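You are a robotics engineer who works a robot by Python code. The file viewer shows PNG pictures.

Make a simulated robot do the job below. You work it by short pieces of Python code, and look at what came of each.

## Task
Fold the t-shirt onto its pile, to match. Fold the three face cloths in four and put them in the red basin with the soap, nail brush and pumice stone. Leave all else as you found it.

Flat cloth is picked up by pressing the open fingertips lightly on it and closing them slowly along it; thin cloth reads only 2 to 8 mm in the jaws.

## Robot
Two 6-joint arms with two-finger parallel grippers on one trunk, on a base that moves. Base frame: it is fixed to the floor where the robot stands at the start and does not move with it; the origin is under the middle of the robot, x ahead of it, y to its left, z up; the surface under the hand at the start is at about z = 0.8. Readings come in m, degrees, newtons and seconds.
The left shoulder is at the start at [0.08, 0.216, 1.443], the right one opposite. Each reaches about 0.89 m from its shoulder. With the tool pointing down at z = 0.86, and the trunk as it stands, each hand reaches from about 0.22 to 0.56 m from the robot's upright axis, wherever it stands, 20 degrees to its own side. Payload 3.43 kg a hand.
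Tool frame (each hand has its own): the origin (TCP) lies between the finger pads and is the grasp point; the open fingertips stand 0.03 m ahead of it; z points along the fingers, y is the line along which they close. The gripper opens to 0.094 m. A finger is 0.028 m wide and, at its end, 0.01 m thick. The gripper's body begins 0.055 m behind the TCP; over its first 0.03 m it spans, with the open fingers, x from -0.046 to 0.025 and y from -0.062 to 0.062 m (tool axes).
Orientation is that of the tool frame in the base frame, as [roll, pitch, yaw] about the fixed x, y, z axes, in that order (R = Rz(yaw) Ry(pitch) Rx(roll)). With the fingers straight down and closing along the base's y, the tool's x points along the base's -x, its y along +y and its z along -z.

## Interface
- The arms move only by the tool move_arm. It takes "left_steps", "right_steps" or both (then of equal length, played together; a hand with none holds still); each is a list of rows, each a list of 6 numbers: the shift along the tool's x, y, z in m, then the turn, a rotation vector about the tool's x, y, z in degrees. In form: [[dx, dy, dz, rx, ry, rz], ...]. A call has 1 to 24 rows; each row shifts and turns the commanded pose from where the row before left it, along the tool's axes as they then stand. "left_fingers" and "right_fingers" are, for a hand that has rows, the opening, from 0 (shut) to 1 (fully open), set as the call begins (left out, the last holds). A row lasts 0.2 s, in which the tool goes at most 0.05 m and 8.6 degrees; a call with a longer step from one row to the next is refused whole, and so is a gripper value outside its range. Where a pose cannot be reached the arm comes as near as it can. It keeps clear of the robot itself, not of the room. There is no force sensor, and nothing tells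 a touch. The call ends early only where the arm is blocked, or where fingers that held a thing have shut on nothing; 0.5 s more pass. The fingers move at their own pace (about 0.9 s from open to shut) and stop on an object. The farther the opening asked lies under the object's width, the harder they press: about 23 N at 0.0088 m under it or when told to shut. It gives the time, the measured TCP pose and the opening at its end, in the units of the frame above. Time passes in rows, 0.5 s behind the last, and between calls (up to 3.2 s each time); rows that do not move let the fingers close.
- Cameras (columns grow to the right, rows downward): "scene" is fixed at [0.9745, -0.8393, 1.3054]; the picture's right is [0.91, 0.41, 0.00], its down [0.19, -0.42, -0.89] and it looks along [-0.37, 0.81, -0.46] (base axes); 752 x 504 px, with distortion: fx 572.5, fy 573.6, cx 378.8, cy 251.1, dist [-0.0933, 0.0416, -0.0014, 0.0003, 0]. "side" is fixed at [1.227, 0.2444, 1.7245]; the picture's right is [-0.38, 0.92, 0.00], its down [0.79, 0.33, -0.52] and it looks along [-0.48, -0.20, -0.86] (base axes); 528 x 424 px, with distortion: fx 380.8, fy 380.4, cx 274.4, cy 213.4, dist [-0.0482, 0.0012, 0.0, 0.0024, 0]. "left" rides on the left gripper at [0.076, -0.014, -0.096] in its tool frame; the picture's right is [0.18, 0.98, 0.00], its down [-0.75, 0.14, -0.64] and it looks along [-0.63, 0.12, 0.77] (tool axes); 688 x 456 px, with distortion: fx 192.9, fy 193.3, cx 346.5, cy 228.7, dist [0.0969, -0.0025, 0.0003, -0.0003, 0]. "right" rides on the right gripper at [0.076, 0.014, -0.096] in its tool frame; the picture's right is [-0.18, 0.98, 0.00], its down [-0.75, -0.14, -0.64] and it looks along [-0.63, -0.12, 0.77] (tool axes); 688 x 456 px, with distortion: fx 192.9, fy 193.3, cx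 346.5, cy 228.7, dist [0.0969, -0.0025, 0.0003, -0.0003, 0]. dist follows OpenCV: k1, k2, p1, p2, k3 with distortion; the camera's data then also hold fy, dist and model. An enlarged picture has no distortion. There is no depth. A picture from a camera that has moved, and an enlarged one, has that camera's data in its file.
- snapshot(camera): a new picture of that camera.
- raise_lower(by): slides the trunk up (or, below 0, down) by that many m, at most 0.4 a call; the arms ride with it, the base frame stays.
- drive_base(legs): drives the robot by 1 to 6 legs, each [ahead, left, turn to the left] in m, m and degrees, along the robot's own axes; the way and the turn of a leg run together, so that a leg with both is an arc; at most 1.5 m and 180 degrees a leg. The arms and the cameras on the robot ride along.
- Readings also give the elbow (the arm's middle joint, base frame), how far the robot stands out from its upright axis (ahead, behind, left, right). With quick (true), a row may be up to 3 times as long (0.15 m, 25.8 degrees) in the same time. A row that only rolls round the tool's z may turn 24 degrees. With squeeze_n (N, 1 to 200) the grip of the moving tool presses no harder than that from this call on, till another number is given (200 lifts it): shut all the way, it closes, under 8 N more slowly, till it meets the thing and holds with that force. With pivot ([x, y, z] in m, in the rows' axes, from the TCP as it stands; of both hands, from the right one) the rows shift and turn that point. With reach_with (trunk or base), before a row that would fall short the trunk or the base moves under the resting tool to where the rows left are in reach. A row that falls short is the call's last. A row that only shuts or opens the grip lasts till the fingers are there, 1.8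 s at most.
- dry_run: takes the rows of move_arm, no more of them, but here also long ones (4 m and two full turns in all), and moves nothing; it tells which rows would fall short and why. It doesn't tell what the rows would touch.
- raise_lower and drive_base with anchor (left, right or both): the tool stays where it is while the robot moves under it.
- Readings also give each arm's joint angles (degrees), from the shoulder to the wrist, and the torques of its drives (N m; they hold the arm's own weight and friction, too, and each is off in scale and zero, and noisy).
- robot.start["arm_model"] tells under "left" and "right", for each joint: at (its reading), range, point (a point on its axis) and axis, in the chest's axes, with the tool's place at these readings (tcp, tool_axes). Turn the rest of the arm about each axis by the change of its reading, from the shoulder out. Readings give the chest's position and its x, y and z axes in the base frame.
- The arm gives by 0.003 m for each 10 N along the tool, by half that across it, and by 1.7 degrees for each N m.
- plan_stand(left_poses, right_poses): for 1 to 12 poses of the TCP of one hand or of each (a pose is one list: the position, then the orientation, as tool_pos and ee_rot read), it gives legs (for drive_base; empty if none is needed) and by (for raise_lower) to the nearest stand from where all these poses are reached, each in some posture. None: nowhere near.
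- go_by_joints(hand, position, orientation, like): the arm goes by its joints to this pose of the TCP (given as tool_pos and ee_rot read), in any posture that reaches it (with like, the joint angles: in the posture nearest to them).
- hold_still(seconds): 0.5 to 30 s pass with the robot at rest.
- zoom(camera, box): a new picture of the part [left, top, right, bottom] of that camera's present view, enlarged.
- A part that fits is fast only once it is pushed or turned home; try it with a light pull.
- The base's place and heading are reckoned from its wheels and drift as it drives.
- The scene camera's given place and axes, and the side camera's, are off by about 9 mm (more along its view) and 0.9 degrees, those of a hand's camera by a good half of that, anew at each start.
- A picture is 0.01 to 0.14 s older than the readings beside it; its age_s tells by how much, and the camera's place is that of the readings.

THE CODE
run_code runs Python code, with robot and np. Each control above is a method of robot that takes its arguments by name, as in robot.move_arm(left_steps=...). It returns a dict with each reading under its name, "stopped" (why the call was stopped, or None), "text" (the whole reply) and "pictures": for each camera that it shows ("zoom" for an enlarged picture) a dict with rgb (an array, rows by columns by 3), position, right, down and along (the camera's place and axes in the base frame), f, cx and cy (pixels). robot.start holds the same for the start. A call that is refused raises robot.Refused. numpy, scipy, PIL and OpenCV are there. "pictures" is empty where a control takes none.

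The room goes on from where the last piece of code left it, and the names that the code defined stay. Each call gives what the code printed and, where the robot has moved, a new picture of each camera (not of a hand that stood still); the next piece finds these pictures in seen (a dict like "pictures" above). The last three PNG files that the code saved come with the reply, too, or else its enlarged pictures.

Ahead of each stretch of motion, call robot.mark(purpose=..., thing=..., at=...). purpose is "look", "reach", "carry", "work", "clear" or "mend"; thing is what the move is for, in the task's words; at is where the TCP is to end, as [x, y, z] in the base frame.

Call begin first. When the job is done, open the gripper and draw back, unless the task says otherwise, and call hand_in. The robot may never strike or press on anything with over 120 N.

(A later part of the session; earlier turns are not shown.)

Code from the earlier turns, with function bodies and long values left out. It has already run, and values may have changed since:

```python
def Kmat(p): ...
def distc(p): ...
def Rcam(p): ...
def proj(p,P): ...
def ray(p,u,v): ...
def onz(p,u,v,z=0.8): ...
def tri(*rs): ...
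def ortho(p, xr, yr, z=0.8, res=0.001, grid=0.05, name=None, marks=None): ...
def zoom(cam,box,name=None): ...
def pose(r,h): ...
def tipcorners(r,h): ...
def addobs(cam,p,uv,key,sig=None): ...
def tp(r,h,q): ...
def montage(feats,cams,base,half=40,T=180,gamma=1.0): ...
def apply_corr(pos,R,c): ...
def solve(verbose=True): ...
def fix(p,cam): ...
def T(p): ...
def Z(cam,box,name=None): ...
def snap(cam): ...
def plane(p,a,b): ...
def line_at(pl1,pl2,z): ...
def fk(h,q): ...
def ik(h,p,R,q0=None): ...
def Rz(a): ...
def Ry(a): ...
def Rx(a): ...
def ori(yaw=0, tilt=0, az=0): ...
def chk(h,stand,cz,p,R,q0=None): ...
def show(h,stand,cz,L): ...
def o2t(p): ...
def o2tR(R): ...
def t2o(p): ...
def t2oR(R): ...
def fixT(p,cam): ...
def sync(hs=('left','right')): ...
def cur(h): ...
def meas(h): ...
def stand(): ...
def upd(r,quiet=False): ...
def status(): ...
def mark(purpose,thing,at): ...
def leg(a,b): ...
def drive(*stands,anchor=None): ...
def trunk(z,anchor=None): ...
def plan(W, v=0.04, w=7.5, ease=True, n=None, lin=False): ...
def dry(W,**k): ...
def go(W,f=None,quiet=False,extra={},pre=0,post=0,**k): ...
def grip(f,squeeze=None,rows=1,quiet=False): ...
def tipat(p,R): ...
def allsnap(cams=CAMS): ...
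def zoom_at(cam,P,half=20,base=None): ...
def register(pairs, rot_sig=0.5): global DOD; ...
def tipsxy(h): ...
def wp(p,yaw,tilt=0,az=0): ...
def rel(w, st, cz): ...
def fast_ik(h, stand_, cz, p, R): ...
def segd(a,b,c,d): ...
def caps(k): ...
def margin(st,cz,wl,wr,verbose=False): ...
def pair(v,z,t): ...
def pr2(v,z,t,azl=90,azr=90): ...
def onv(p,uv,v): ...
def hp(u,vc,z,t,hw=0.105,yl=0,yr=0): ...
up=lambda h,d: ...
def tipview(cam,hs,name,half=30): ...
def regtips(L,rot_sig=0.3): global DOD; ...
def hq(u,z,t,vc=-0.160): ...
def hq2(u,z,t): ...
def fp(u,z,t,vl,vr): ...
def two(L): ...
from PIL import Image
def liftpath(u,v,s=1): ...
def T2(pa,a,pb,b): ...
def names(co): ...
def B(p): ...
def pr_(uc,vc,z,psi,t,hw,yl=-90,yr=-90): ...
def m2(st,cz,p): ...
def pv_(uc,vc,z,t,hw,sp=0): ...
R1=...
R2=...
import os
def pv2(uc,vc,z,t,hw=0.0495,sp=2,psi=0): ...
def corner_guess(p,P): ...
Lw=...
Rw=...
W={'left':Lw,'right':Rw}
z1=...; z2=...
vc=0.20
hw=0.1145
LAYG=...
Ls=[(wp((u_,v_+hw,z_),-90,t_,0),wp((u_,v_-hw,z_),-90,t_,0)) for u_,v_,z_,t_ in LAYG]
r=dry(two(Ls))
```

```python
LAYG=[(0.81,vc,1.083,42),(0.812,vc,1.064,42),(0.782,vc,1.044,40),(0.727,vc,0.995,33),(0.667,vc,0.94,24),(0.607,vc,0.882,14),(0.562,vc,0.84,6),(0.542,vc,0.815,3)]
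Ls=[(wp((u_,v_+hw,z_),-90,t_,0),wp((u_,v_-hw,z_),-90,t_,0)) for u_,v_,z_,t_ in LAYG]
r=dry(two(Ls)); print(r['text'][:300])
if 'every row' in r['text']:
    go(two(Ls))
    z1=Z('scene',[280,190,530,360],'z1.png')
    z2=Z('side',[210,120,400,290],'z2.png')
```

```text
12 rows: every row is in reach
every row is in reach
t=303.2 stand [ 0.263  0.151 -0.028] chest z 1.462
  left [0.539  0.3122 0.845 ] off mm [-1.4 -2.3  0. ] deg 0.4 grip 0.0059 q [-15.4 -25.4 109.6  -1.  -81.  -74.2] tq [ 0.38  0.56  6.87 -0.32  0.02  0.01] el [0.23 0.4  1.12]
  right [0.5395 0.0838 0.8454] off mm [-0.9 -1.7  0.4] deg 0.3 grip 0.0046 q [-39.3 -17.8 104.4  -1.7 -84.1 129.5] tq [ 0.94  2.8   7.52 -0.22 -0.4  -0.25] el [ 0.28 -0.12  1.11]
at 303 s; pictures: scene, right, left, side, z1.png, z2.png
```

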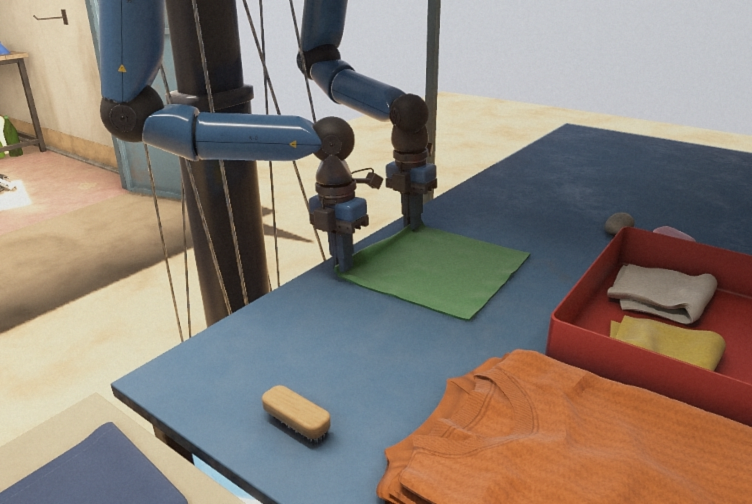

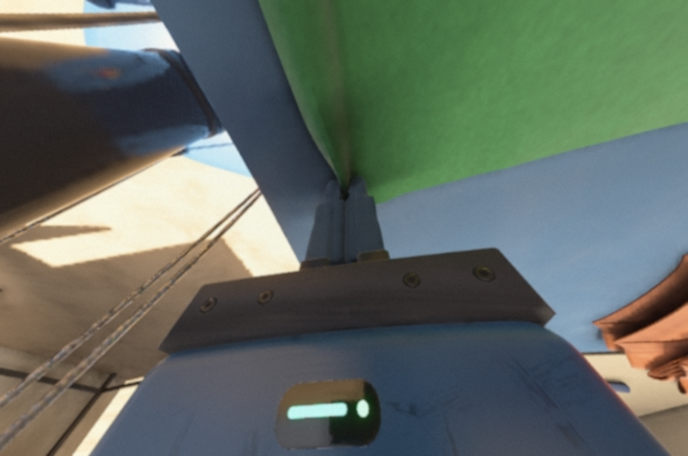

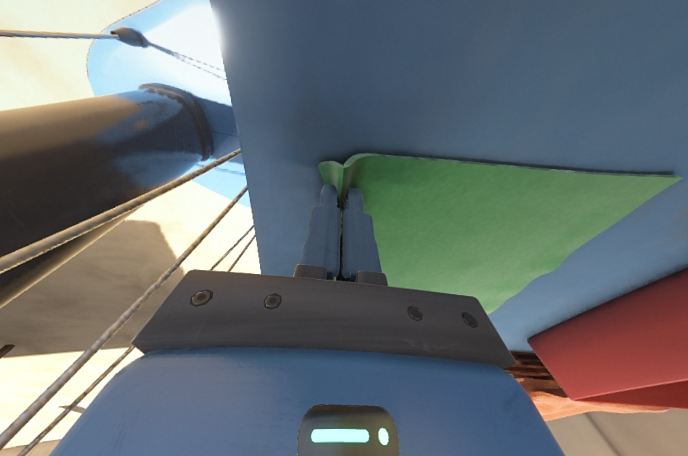

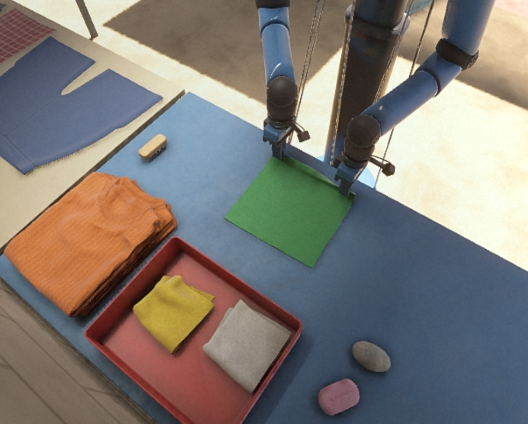

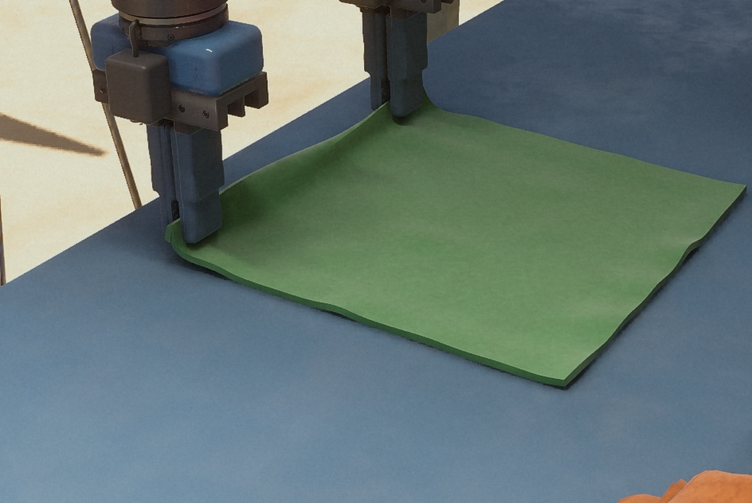

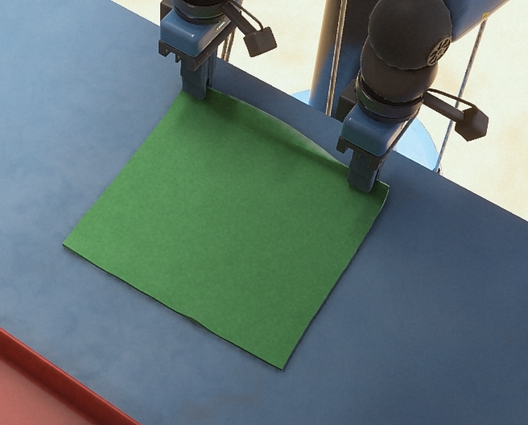

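```python
mark('clear','green face cloth',(0.522,0.085,0.85))
def sq_(u_,z_,t_=0,h_=hw,v_=None):
    v_=vc if v_ is None else v_
    return (wp((u_,v_+h_,z_),-90,t_,0),wp((u_,v_-h_,z_),-90,t_,0))
Ls=[sq_(0.523,0.818,2)]
go(two(Ls),f={'left':0.046,'right':0.046},pre=1,post=1,quiet=True)
mark('reach','green face cloth',(0.65,0.09,0.86))
Ls=[sq_(0.53,0.845,2),sq_(0.60,0.848,1,0.11),sq_(0.65,0.832,0,0.107)]
go(two(Ls))
z1=Z('scene',[280,190,530,360],'z1.png')
z2=Z('side',[210,120,400,290],'z2.png')
pl=snap('left');prr=snap('right')
ortho(z2,(0.47,0.84),(0.02,0.38),z=0.804,name='o3.png',res=0.0006,grid=0.025)
ortho(pl,(0.47,0.84),(0.24,0.38),z=0.804,name='o1.png',res=0.0006,grid=0.025,marks=tipsxy('left'))
ortho(prr,(0.47,0.84),(0.02,0.16),z=0.804,name='o2.png',res=0.0006,grid=0.025,marks=tipsxy('right'))
im=np.hstack([np.array(Image.open(n_).convert('RGB')) for n_ in ('o1.png','o2.png','o3.png')]); Image.fromarray(im).save('o4.png')
for n_ in ('o1.png','o2.png','o3.png'): os.remove(n_)
```

```text
t=306.9 stand [ 0.263  0.151 -0.028] chest z 1.462
  left [0.649  0.3052 0.8626] off mm [-1.  -1.8  0.6] deg 0.2 grip 0.0459 q [-10.6  -7.1  98.3  -0.1 -91.2 -79.1] tq [ 0.16  6.45  6.59 -0.05  0.06  0.03] el [0.34 0.36 1.1 ]
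  right [0.6479 0.092  0.8624] off mm [-2.1 -1.   0.4] deg 0.3 grip 0.0456 q [-27.9  -1.7  92.7   0.  -91.  117.9] tq [ 0.07  7.49  8.55 -0.13 -0.01 -0.21] el [ 0.37 -0.06  1.1 ]
at 307 s; pictures: scene, right, left, side, z1.png, z2.png, o4.png
```

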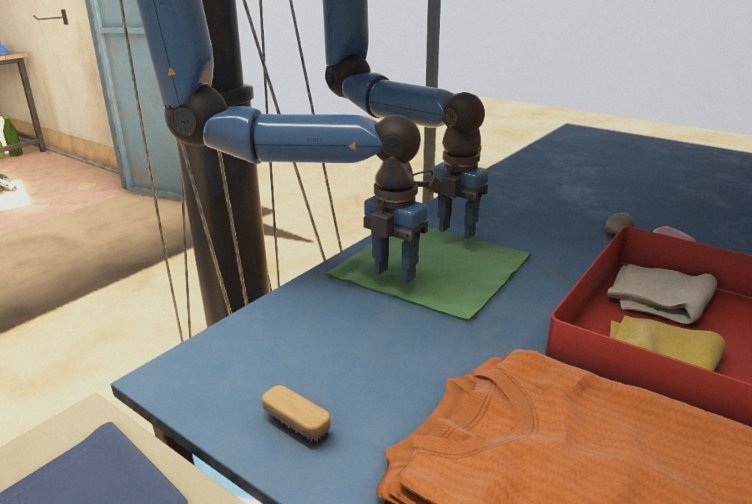

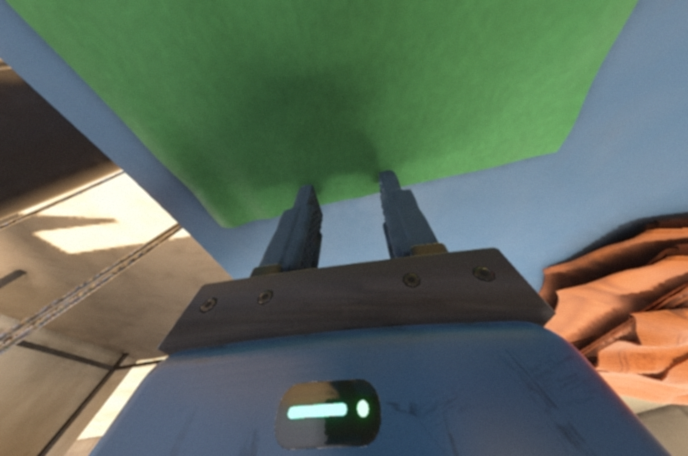

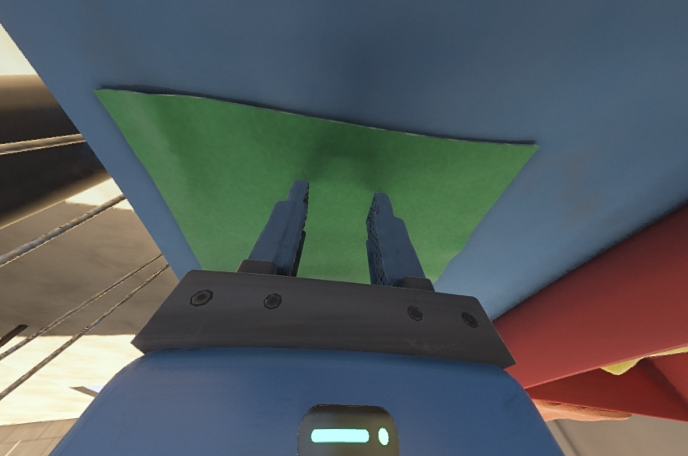

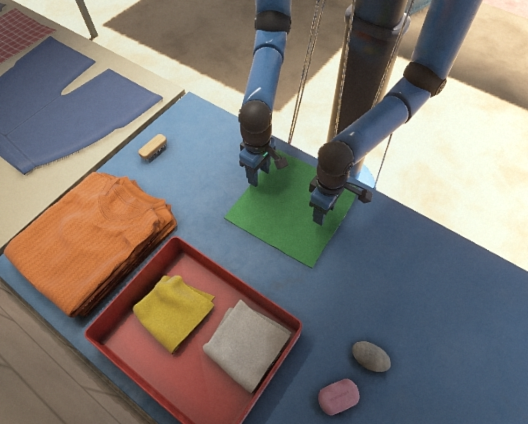

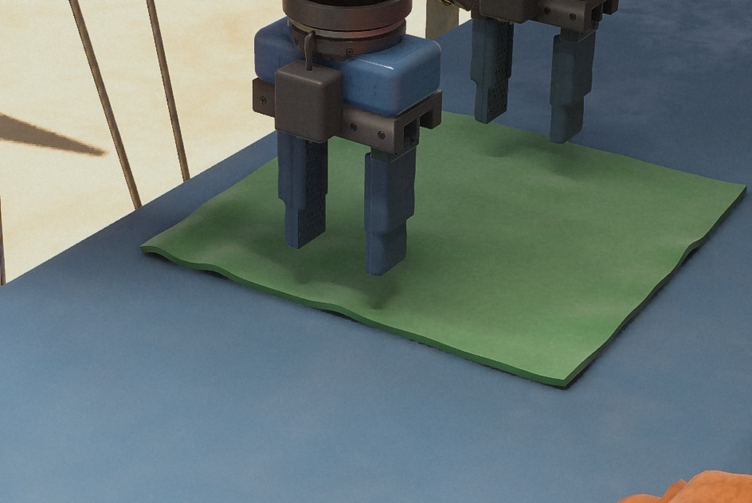

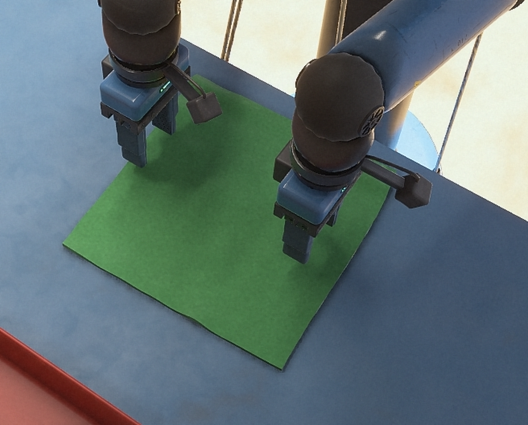

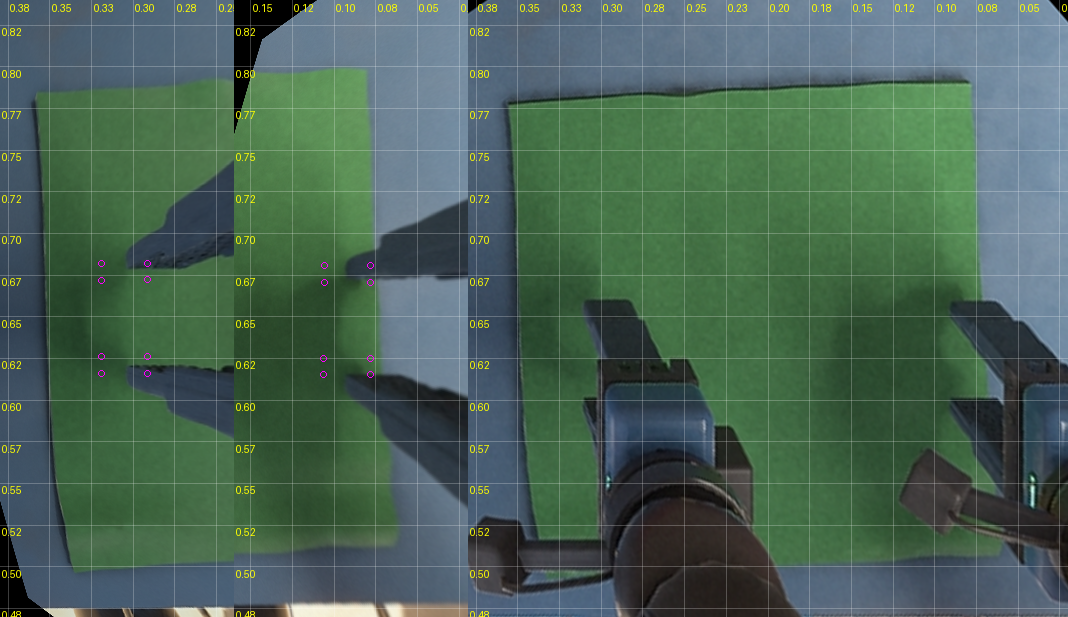

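```python
register([((0.784,0.358),(0.778,0.356)),((0.799,0.081),(0.790,0.079))]); print(stand())
pl=Z('left',[60,60,580,300]);prr=Z('right',[160,100,620,280])
import scipy.ndimage as ndi
def green_corners(p,zc=0.804):
    im=p['rgb'].astype(float); m=(im[...,1]>im[...,0]*1.15)&(im[...,1]>im[...,2]*1.15)
    m=ndi.binary_opening(m,iterations=1)
    ys,xs=np.nonzero(m); idx=np.arange(0,len(ys),3)
    return np.array([onz(p,x_,y_,zc) for x_,y_ in zip(xs[idx],ys[idx])])
GL=green_corners(pl); GR=green_corners(prr)
cl0=GL[np.argmax(-GL[:,0]+GL[:,1])]; cl1=GL[np.argmax(GL[:,0]+GL[:,1])]
cr0=GR[np.argmax(-GR[:,0]-GR[:,1])]; cr1=GR[np.argmax(GR[:,0]-GR[:,1])]
print(cl0,cl1,cr0,cr1)
ml=(cl0+cl1)/2; mr=(cr0+cr1)/2; print(ml,mr,np.degrees(np.arctan2(mr[0]-ml[0],ml[1]-mr[1])))
```

```text
shift [-0.0075 -0.002  -0.4615] res mm [-0.4  0.1  0.4 -0.1] DOD [0.0031 0.0069 0.0604]
[ 0.2547  0.1528 -0.4896]
[0.4904 0.3354 0.804 ] [0.7784 0.3557 0.804 ] [0.5055 0.0653 0.804 ] [0.7895 0.0795 0.804 ]
[0.6344 0.3455 0.804 ] [0.6475 0.0724 0.804 ] 2.737949013469277
at 307 s; pictures: 721_zoom.png, 722_zoom.png
```

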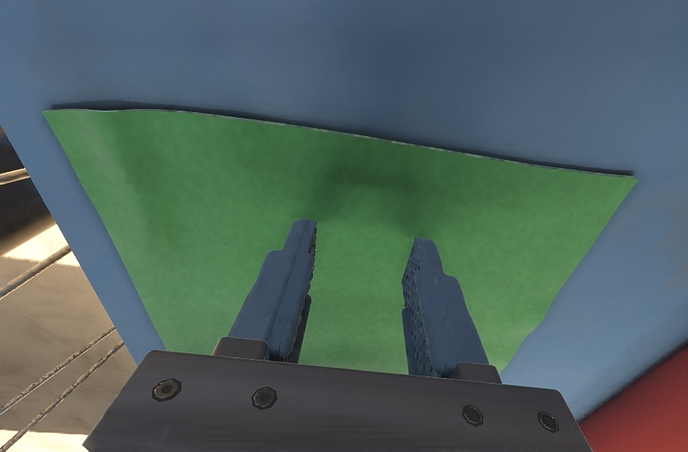

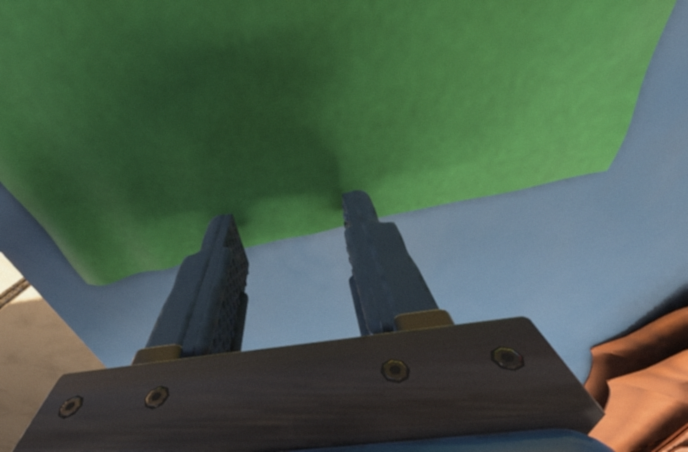

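```python
hw=0.107
Ls=[pr_(0.6402,0.2105,0.815,2.8,0,hw),pr_(0.6402,0.2105,0.801,2.8,0,hw)]
r=dry(two(Ls)); print(r['text'][:100])
if 'every row' in r['text']:
    mark('reach','green face cloth',Ls[-1][1][0])
    go(two(Ls))
    dz=[(meas(h)[0]-cur(h)[0])[2] for h in ('left','right')]
    print(dz)
    if min(dz)>0.0012 and max(dz)<0.0045:
        grip({'left':0,'right':0},squeeze=7.5)
    z1=Z('scene',[280,190,530,360],'z1.png')
```

```text
1 rows: every row is in reach
every row is in reach
t=307.6 stand [ 0.255  0.153 -0.59 ] chest z 1.462
  left [0.6342 0.3147 0.8339] off mm [-0.8 -2.7  2.9] deg 0.4 grip 0.0458 q [ -8.8  -8.   93.9   0.  -85.6 -77.9] tq [ 1.51  4.22  4.06 -0.27 -0.45 -0.11] el [0.32 0.37 1.1 ]
  right [0.6438 0.1024 0.834 ] off mm [-1.6 -1.3  3. ] deg 0.2 grip 0.0455 q [-29.3   0.6  85.   -0.2 -85.4 115.9] tq [-0.18  6.59  5.31  0.39 -0.11 -0.32] el [ 0.37 -0.05  1.1 ]
[np.float64(0.0028999999999999027), np.float64(0.0029999999999998916)]
t=311.3 stand [ 0.255  0.153 -0.49 ] chest z 1.462
  left [0.6342 0.3156 0.8337] off mm [-0.8 -1.7  2.7] deg 0.2 grip 0.0057 q [ -8.8  -8.   93.9  -0.1 -85.8 -77.7] tq [ 1.21  4.16  4.56  0.06  0.09 -0.01] el [0.32 0.37 1.1 ]
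  right [0.6443 0.1035 0.8341] off mm [-1.2 -0.1  3.1] deg 0.5 grip 0.0056 q [-29.3   0.5  85.2   0.  -85.2 115.6] tq [ 0.24  5.99  5.29  0.13 -0.38 -0.28] el [ 0.37 -0.05  1.1 ]
at 311 s; pictures: scene, right, left, side, z1.png
```

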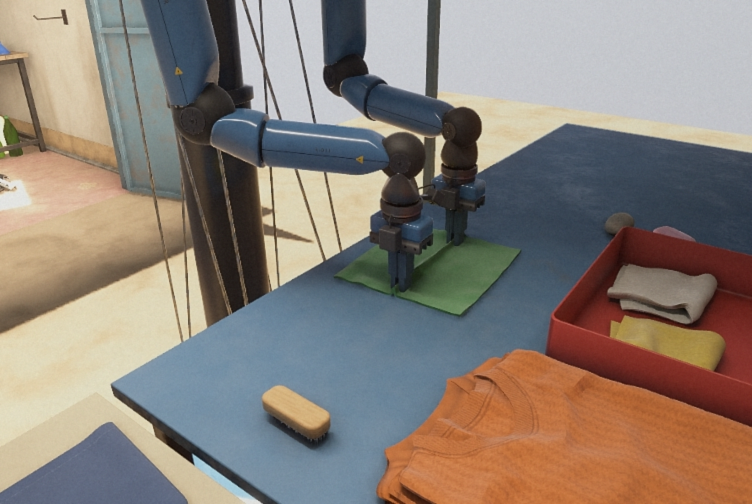

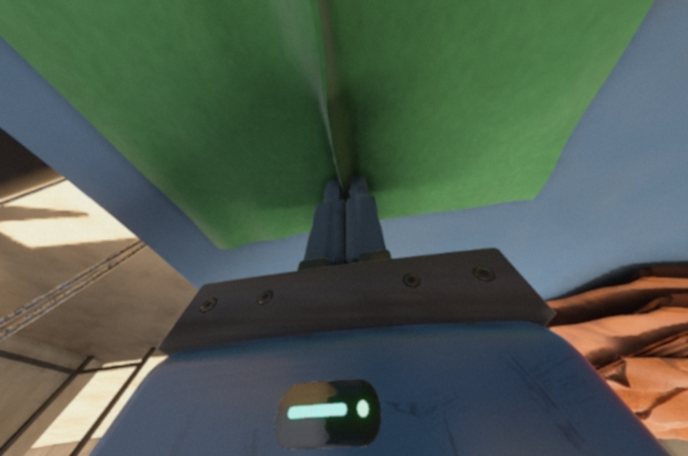

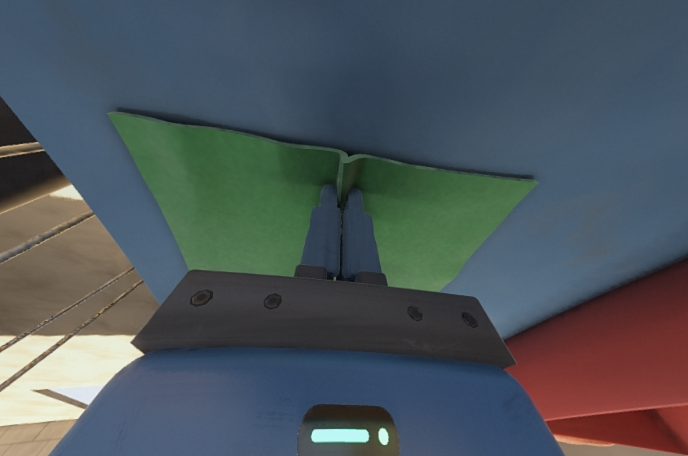

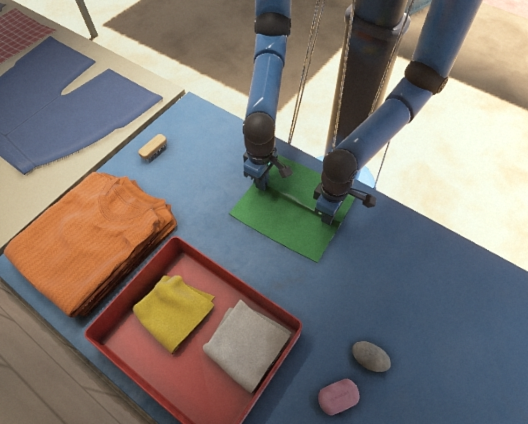

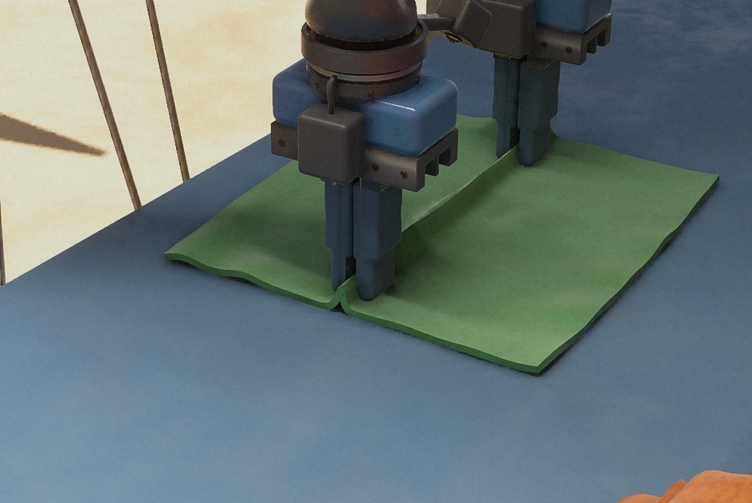

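```python
dv=stand()[1]-0.411
R0_=[(0.6402,0.2105,0.87,2.8,0),(0.641,0.212,0.935,3.5,0)]
RR=[(a_[0],a_[1]+dv,a_[2],a_[3],a_[4]) for a_ in R1+R2]
Ls=[pr_(*a_,hw+0.0005) for a_ in R0_+RR]
print([round(float(margin(stand(),1.462,*p_)),3) for p_ in Ls])
r=dry(two(Ls)); print(r['text'][:300])
if 'every row' in r['text']:
    mark('work','green face cloth',Ls[-1][1][0])
    go(two(Ls),f={'left':0,'right':0},extra={'squeeze_n':200},pre=2)
    z1=Z('scene',[300,180,550,350],'z1.png')
    z2=Z('side',[210,120,400,290],'z2.png')
```

```text
[0.032, 0.017, 0.006, 0.006, 0.014, 0.018, 0.015, 0.009, 0.008, 0.014, 0.021, 0.014, 0.011, 0.014]
21 rows: every row is in reach
every row is in reach
t=316.4 stand [ 0.255  0.153 -0.49 ] chest z 1.462
  left [0.5513 0.1698 0.8514] off mm [-1.2 -2.   0.4] deg 0.3 grip 0.0042 q [-41.8 -10.1  99.2  -0.1 -89.3  42.6] tq [1.02 4.9  6.55 0.23 0.   0.01] el [0.32 0.38 1.1 ]
  right [0.7651 0.17   0.8518] off mm [-2.4 -1.8  0.8] deg 0.3 grip 0.0043 q [-29.2  24.8  55.1   0.3 -79.8  28.6] tq [-0.02 15.58  8.12 -0.21 -0.2  -0.25] el [0.5  0.02 1.15]
at 316 s; pictures: scene, right, left, side, z1.png, z2.png
```

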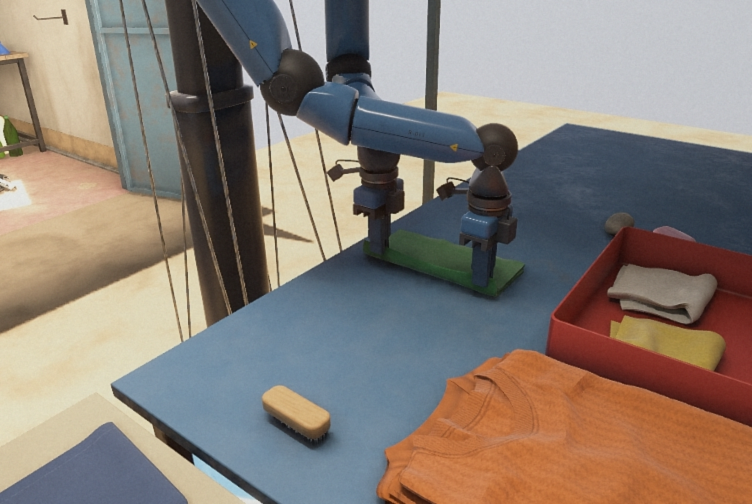

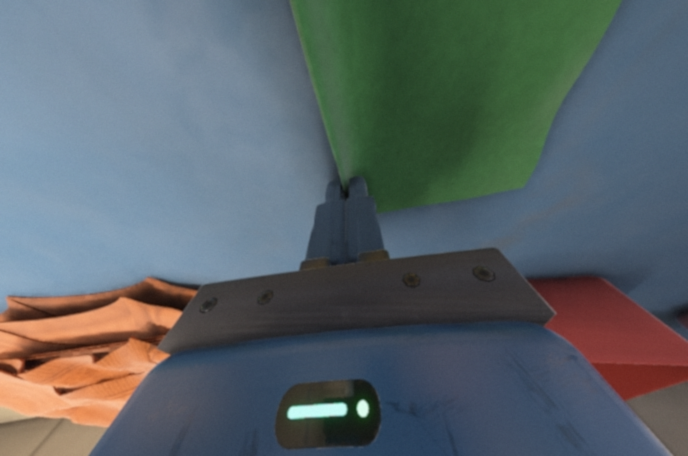

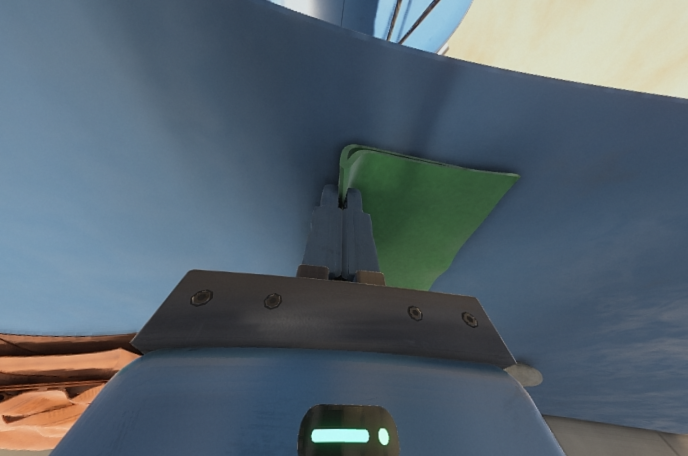

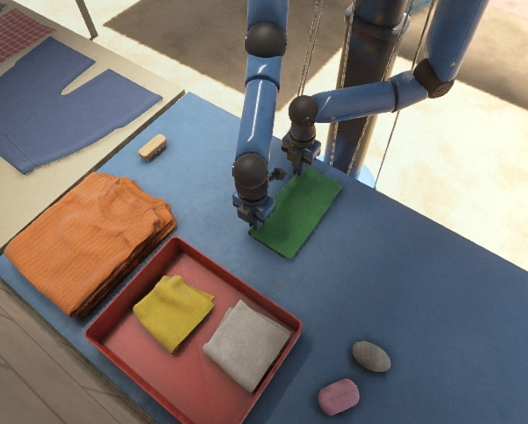

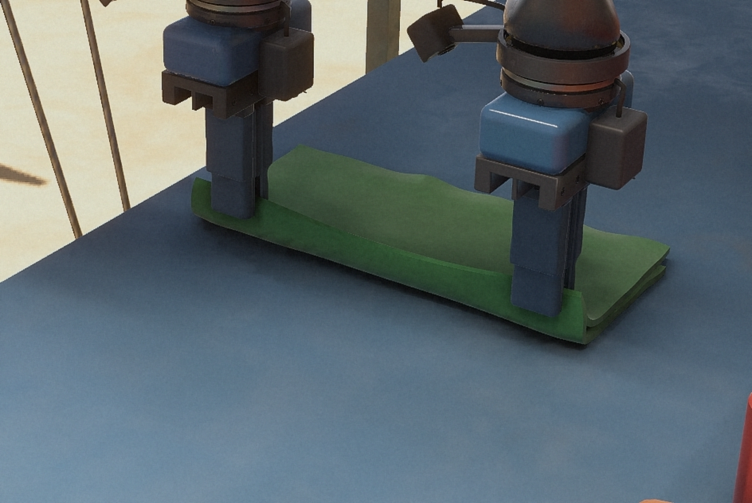

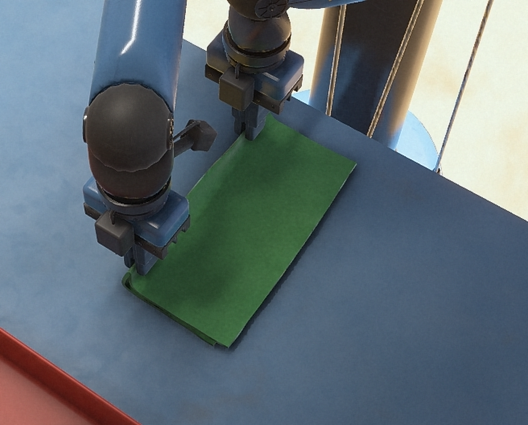

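```python
Ls=[pr_(0.66,0.408+dv,0.823,90,-5,hw)]
mark('clear','green face cloth',Ls[-1][1][0])
r=dry(two(Ls)); print(r['text'][:100])
go(two(Ls),f={'left':0.062,'right':0.062},pre=1,post=1,quiet=True)
Ls=[(wp((0.552,0.43+dv,0.845),-5),wp((0.768,0.41+dv,0.845),10)),
    (wp((0.575,0.53+dv,0.85),-45),wp((0.74,0.405+dv,0.85),50)),
    (wp((0.635,0.555+dv,0.843),-80),wp((0.685,0.415+dv,0.843),82)),
    pv_(0.658,0.485+dv,0.832,0,0.054,2)]
r=dry(two(Ls)); print(r['text'][:400])
if 'every row' in r['text']:
    mark('reach','green face cloth',Ls[-1][1][0])
    go(two(Ls))
    z1=Z('scene',[300,180,550,350],'z1.png')
    z2=Z('side',[210,120,400,290])
    pl=Z('left',[100,90,540,300]); prr=Z('right',[140,70,600,300])
    ortho(pl,(0.49,0.83),(0.18,0.34),z=0.808,name='o1.png',res=0.0005,grid=0.025,marks=tipsxy('left'))
    ortho(prr,(0.49,0.83),(0.11,0.27),z=0.808,name='o2.png',res=0.0005,grid=0.025,marks=tipsxy('right'))
    ortho(z2,(0.49,0.83),(0.11,0.34),z=0.808,name='o3.png',res=0.0005,grid=0.025)
    im=np.hstack([np.array(Image.open(n_).convert('RGB')) for n_ in ('o1.png','o2.png','o3.png')]); Image.fromarray(im).save('o4.png')
    for n_ in ('o1.png','o2.png','o3.png'): os.remove(n_)
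```

```text
1 rows: every row is in reach
every row is in reach
14 rows: every row is in reach
every row is in reach
t=321.7 stand [ 0.255  0.153 -0.49 ] chest z 1.462
  left [0.657  0.2802 0.8626] off mm [-1.  -1.7  0.6] deg 0.2 grip 0.0619 q [-13.   -4.3  95.5   1.9 -90.5 -76.4] tq [1.16 6.71 6.66 0.12 0.06 0.01] el [0.35 0.36 1.1 ]
  right [0.656  0.1701 0.8626] off mm [-2.  -1.6  0.6] deg 0.1 grip 0.0624 q [-36.    6.7  83.    1.8 -88.5 -54.7] tq [ 0.32 10.31  8.08 -0.08 -0.19 -0.19] el [ 0.4  -0.02  1.11]
at 322 s; pictures: scene, right, left, side, z1.png, o4.png
```

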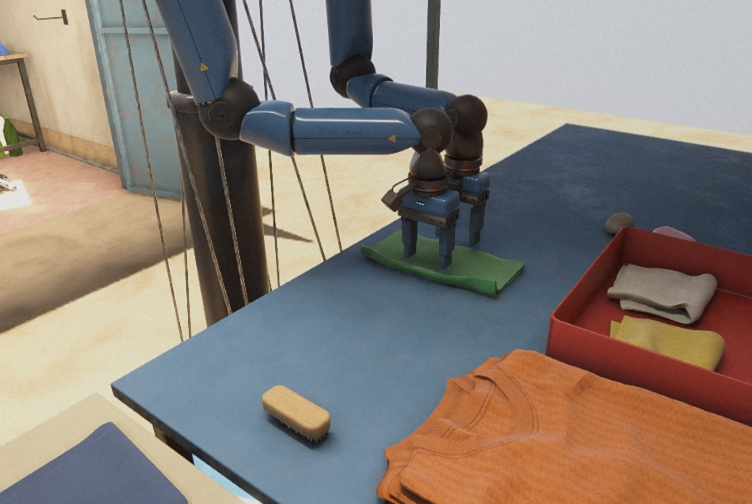

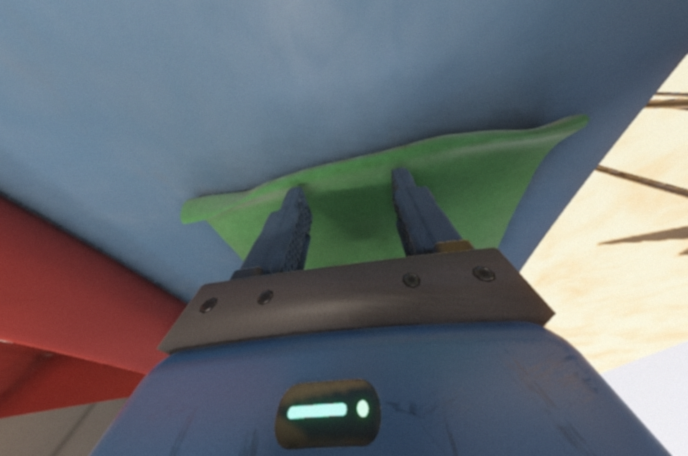

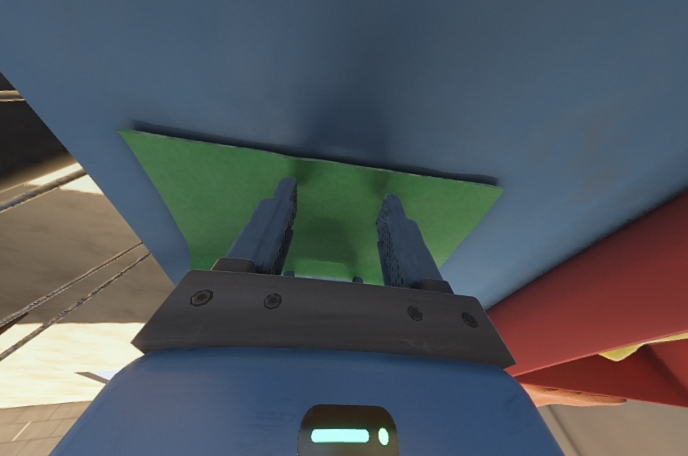

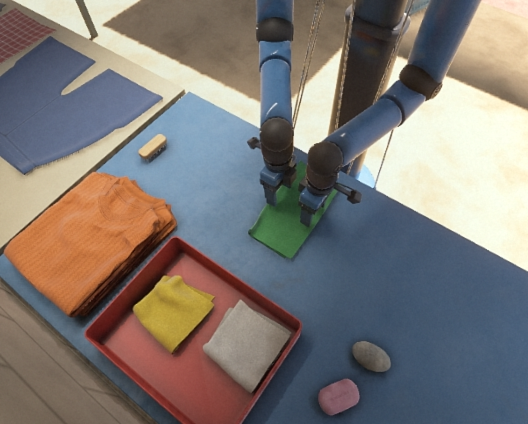

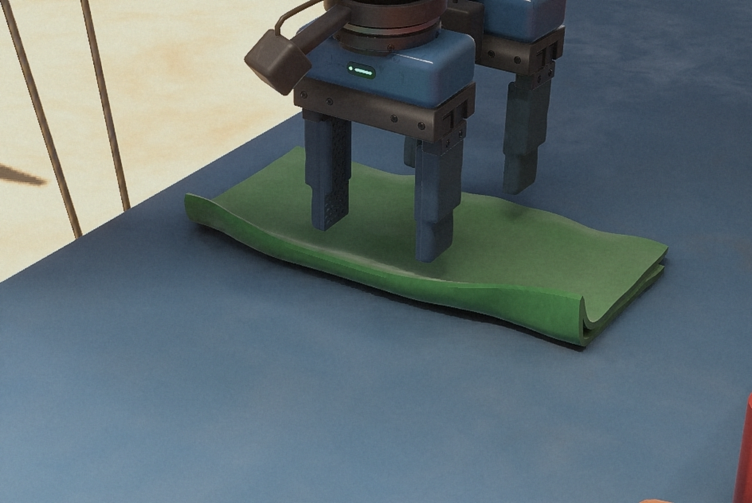

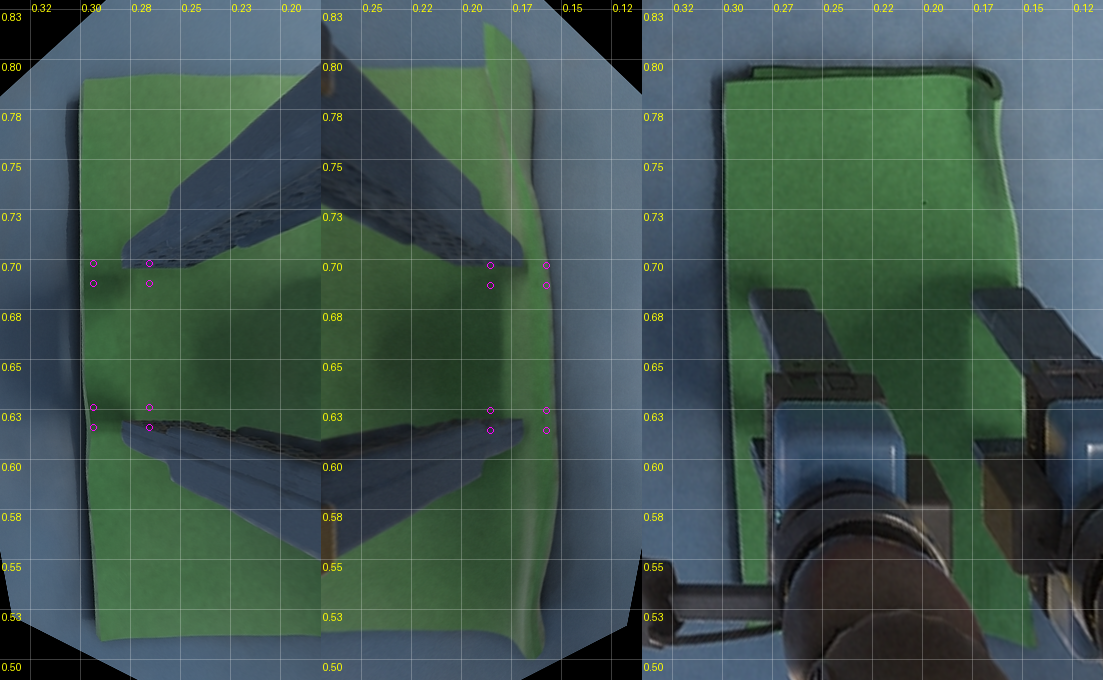

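```python
Ls=[pv2(0.6543,0.2245,0.818,0,psi=1.5),pv2(0.6543,0.2245,0.8048,0,psi=1.5)]
r=dry(two(Ls)); print(r['text'][:200])
if 'every row' in r['text']:
    mark('reach','green face cloth',Ls[-1][1][0])
    go(two(Ls))
    dz=[(meas(h)[0]-cur(h)[0])[2] for h in ('left','right')]
    print(dz)
    if min(dz)>0.0015 and max(dz)<0.005:
        grip({'left':0,'right':0},squeeze=7.5)
    z1=Z('scene',[330,190,550,335],'z1.png')
    z2=Z('left',[200,110,500,280],'z2.png')
```

```text
1 rows: every row is in reach
every row is in reach
t=322.4 stand [ 0.255  0.153 -0.49 ] chest z 1.462
  left [0.6522 0.2733 0.8372] off mm [-0.7 -1.7  2.4] deg 0.5 grip 0.0619 q [-14.4  -4.1  90.5   1.8 -85.6 -73.8] tq [ 0.81  5.58  4.56  0.13 -0.21 -0.02] el [0.35 0.36 1.1 ]
  right [0.6525 0.1746 0.8384] off mm [-3.1  0.6  3.6] deg 0.2 grip 0.0621 q [-36.6   7.5  77.5   1.8 -83.7 -55.6] tq [ 1.7   9.18  6.31 -0.43 -0.21 -0.31] el [ 0.4  -0.02  1.11]
[np.float64(0.002418275189427277), np.float64(0.003618275189427256)]
t=327.1 stand [ 0.255  0.153 -0.49 ] chest z 1.462
  left [0.6526 0.2721 0.8383] off mm [-0.4 -2.9  3.5] deg 0.3 grip 0.0195 q [-14.4  -4.1  90.9   2.  -85.9 -73.7] tq [ 1.47  5.24  4.33 -0.32  0.02 -0.04] el [0.35 0.36 1.1 ]
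  right [0.6542 0.1737 0.838 ] off mm [-1.4 -0.2  3.2] deg 0.2 grip 0.0224 q [-36.5   7.6  77.3   1.8 -83.7 -55.9] tq [ 1.33  7.46  5.89 -0.28 -0.23 -0.3 ] el [ 0.4  -0.02  1.11]
at 327 s; pictures: scene, right, left, side, z1.png, z2.png
```

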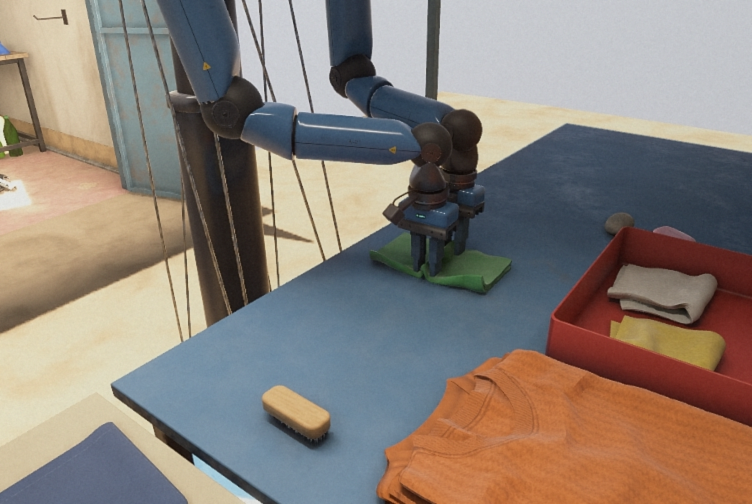

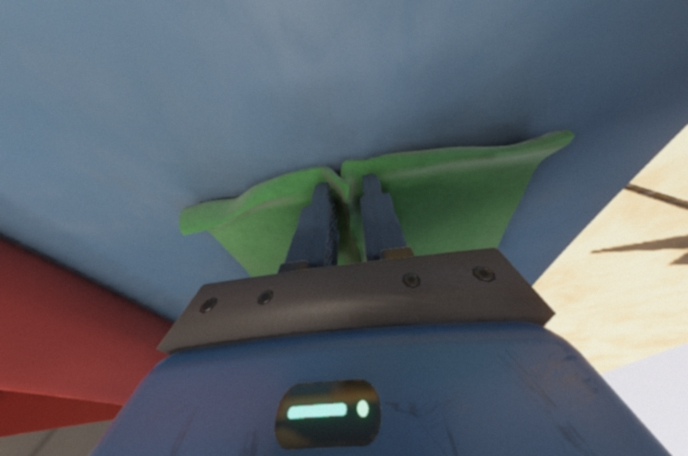

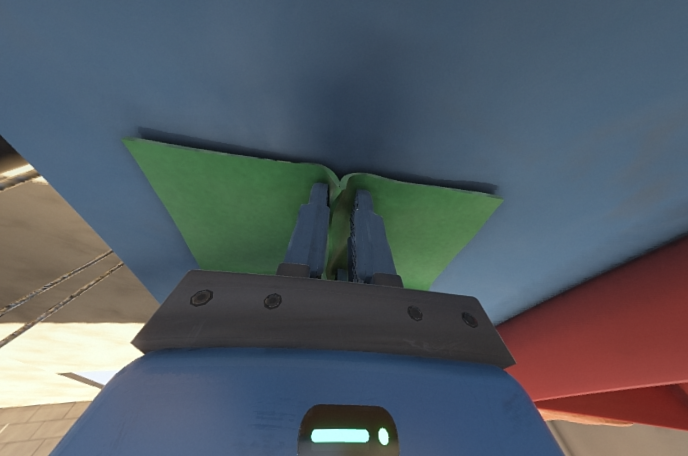

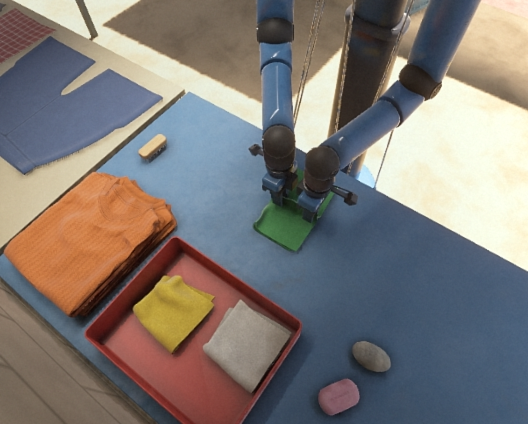

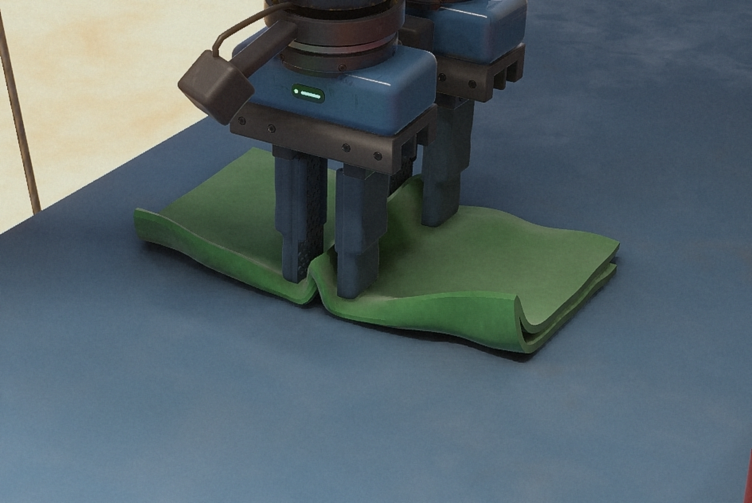

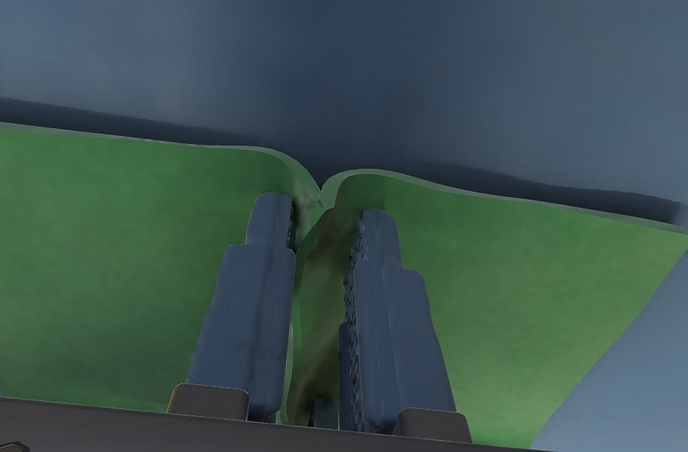

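```python
Ls=[pv2(0.6543,0.2245,0.86,0,psi=1.5),pv2(0.658,0.2245,0.925,3,psi=1.5),pv2(0.70,0.21,0.955,10,psi=1),pv2(0.785,0.17,0.958,19),pv2(0.855,0.146,0.951,26)]
print([m2(stand(),1.462,p_) for p_ in Ls], m2(stand(),1.275,Ls[-1]))
r=dry(two(Ls)); print(r['text'][:200])
if 'every row' in r['text']:
    mark('work','green face cloth',Ls[-1][1][0])
    go(two(Ls),f={'left':0,'right':0},extra={'squeeze_n':200},pre=3)
    z1=Z('scene',[430,190,630,360],'z1.png')
    z2=Z('left',[250,80,450,250],'z2.png')
    z3=Z('right',[250,80,450,250],'z3.png')
```

```text
[(0.036, 0.027), (0.035, 0.026), (0.038, 0.03), (0.051, 0.048), (0.067, 0.068)] (0.02, 0.02)
10 rows: every row is in reach
every row is in reach
t=330.3 stand [ 0.255  0.153 -0.49 ] chest z 1.462
  left [0.8415 0.193  0.9782] off mm [-0.4 -3.5  0.3] deg 0.4 grip 0.0085 q [-20.9  14.8  89.3  -7.1 -79.3 -69.3] tq [ 2.6  12.6   7.48 -0.85  0.41 -0.02] el [0.46 0.32 1.12]
  right [0.8399 0.0947 0.9785] off mm [-1.9 -0.7  0.6] deg 0.6 grip 0.0088 q [-20.7  14.7  89.6  -6.3 -79.  -70.7] tq [ 2.   12.64  9.14 -1.07  0.35 -0.23] el [ 0.45 -0.02  1.12]
at 331 s; pictures: scene, right, left, side, z1.png, z2.png, z3.png
```

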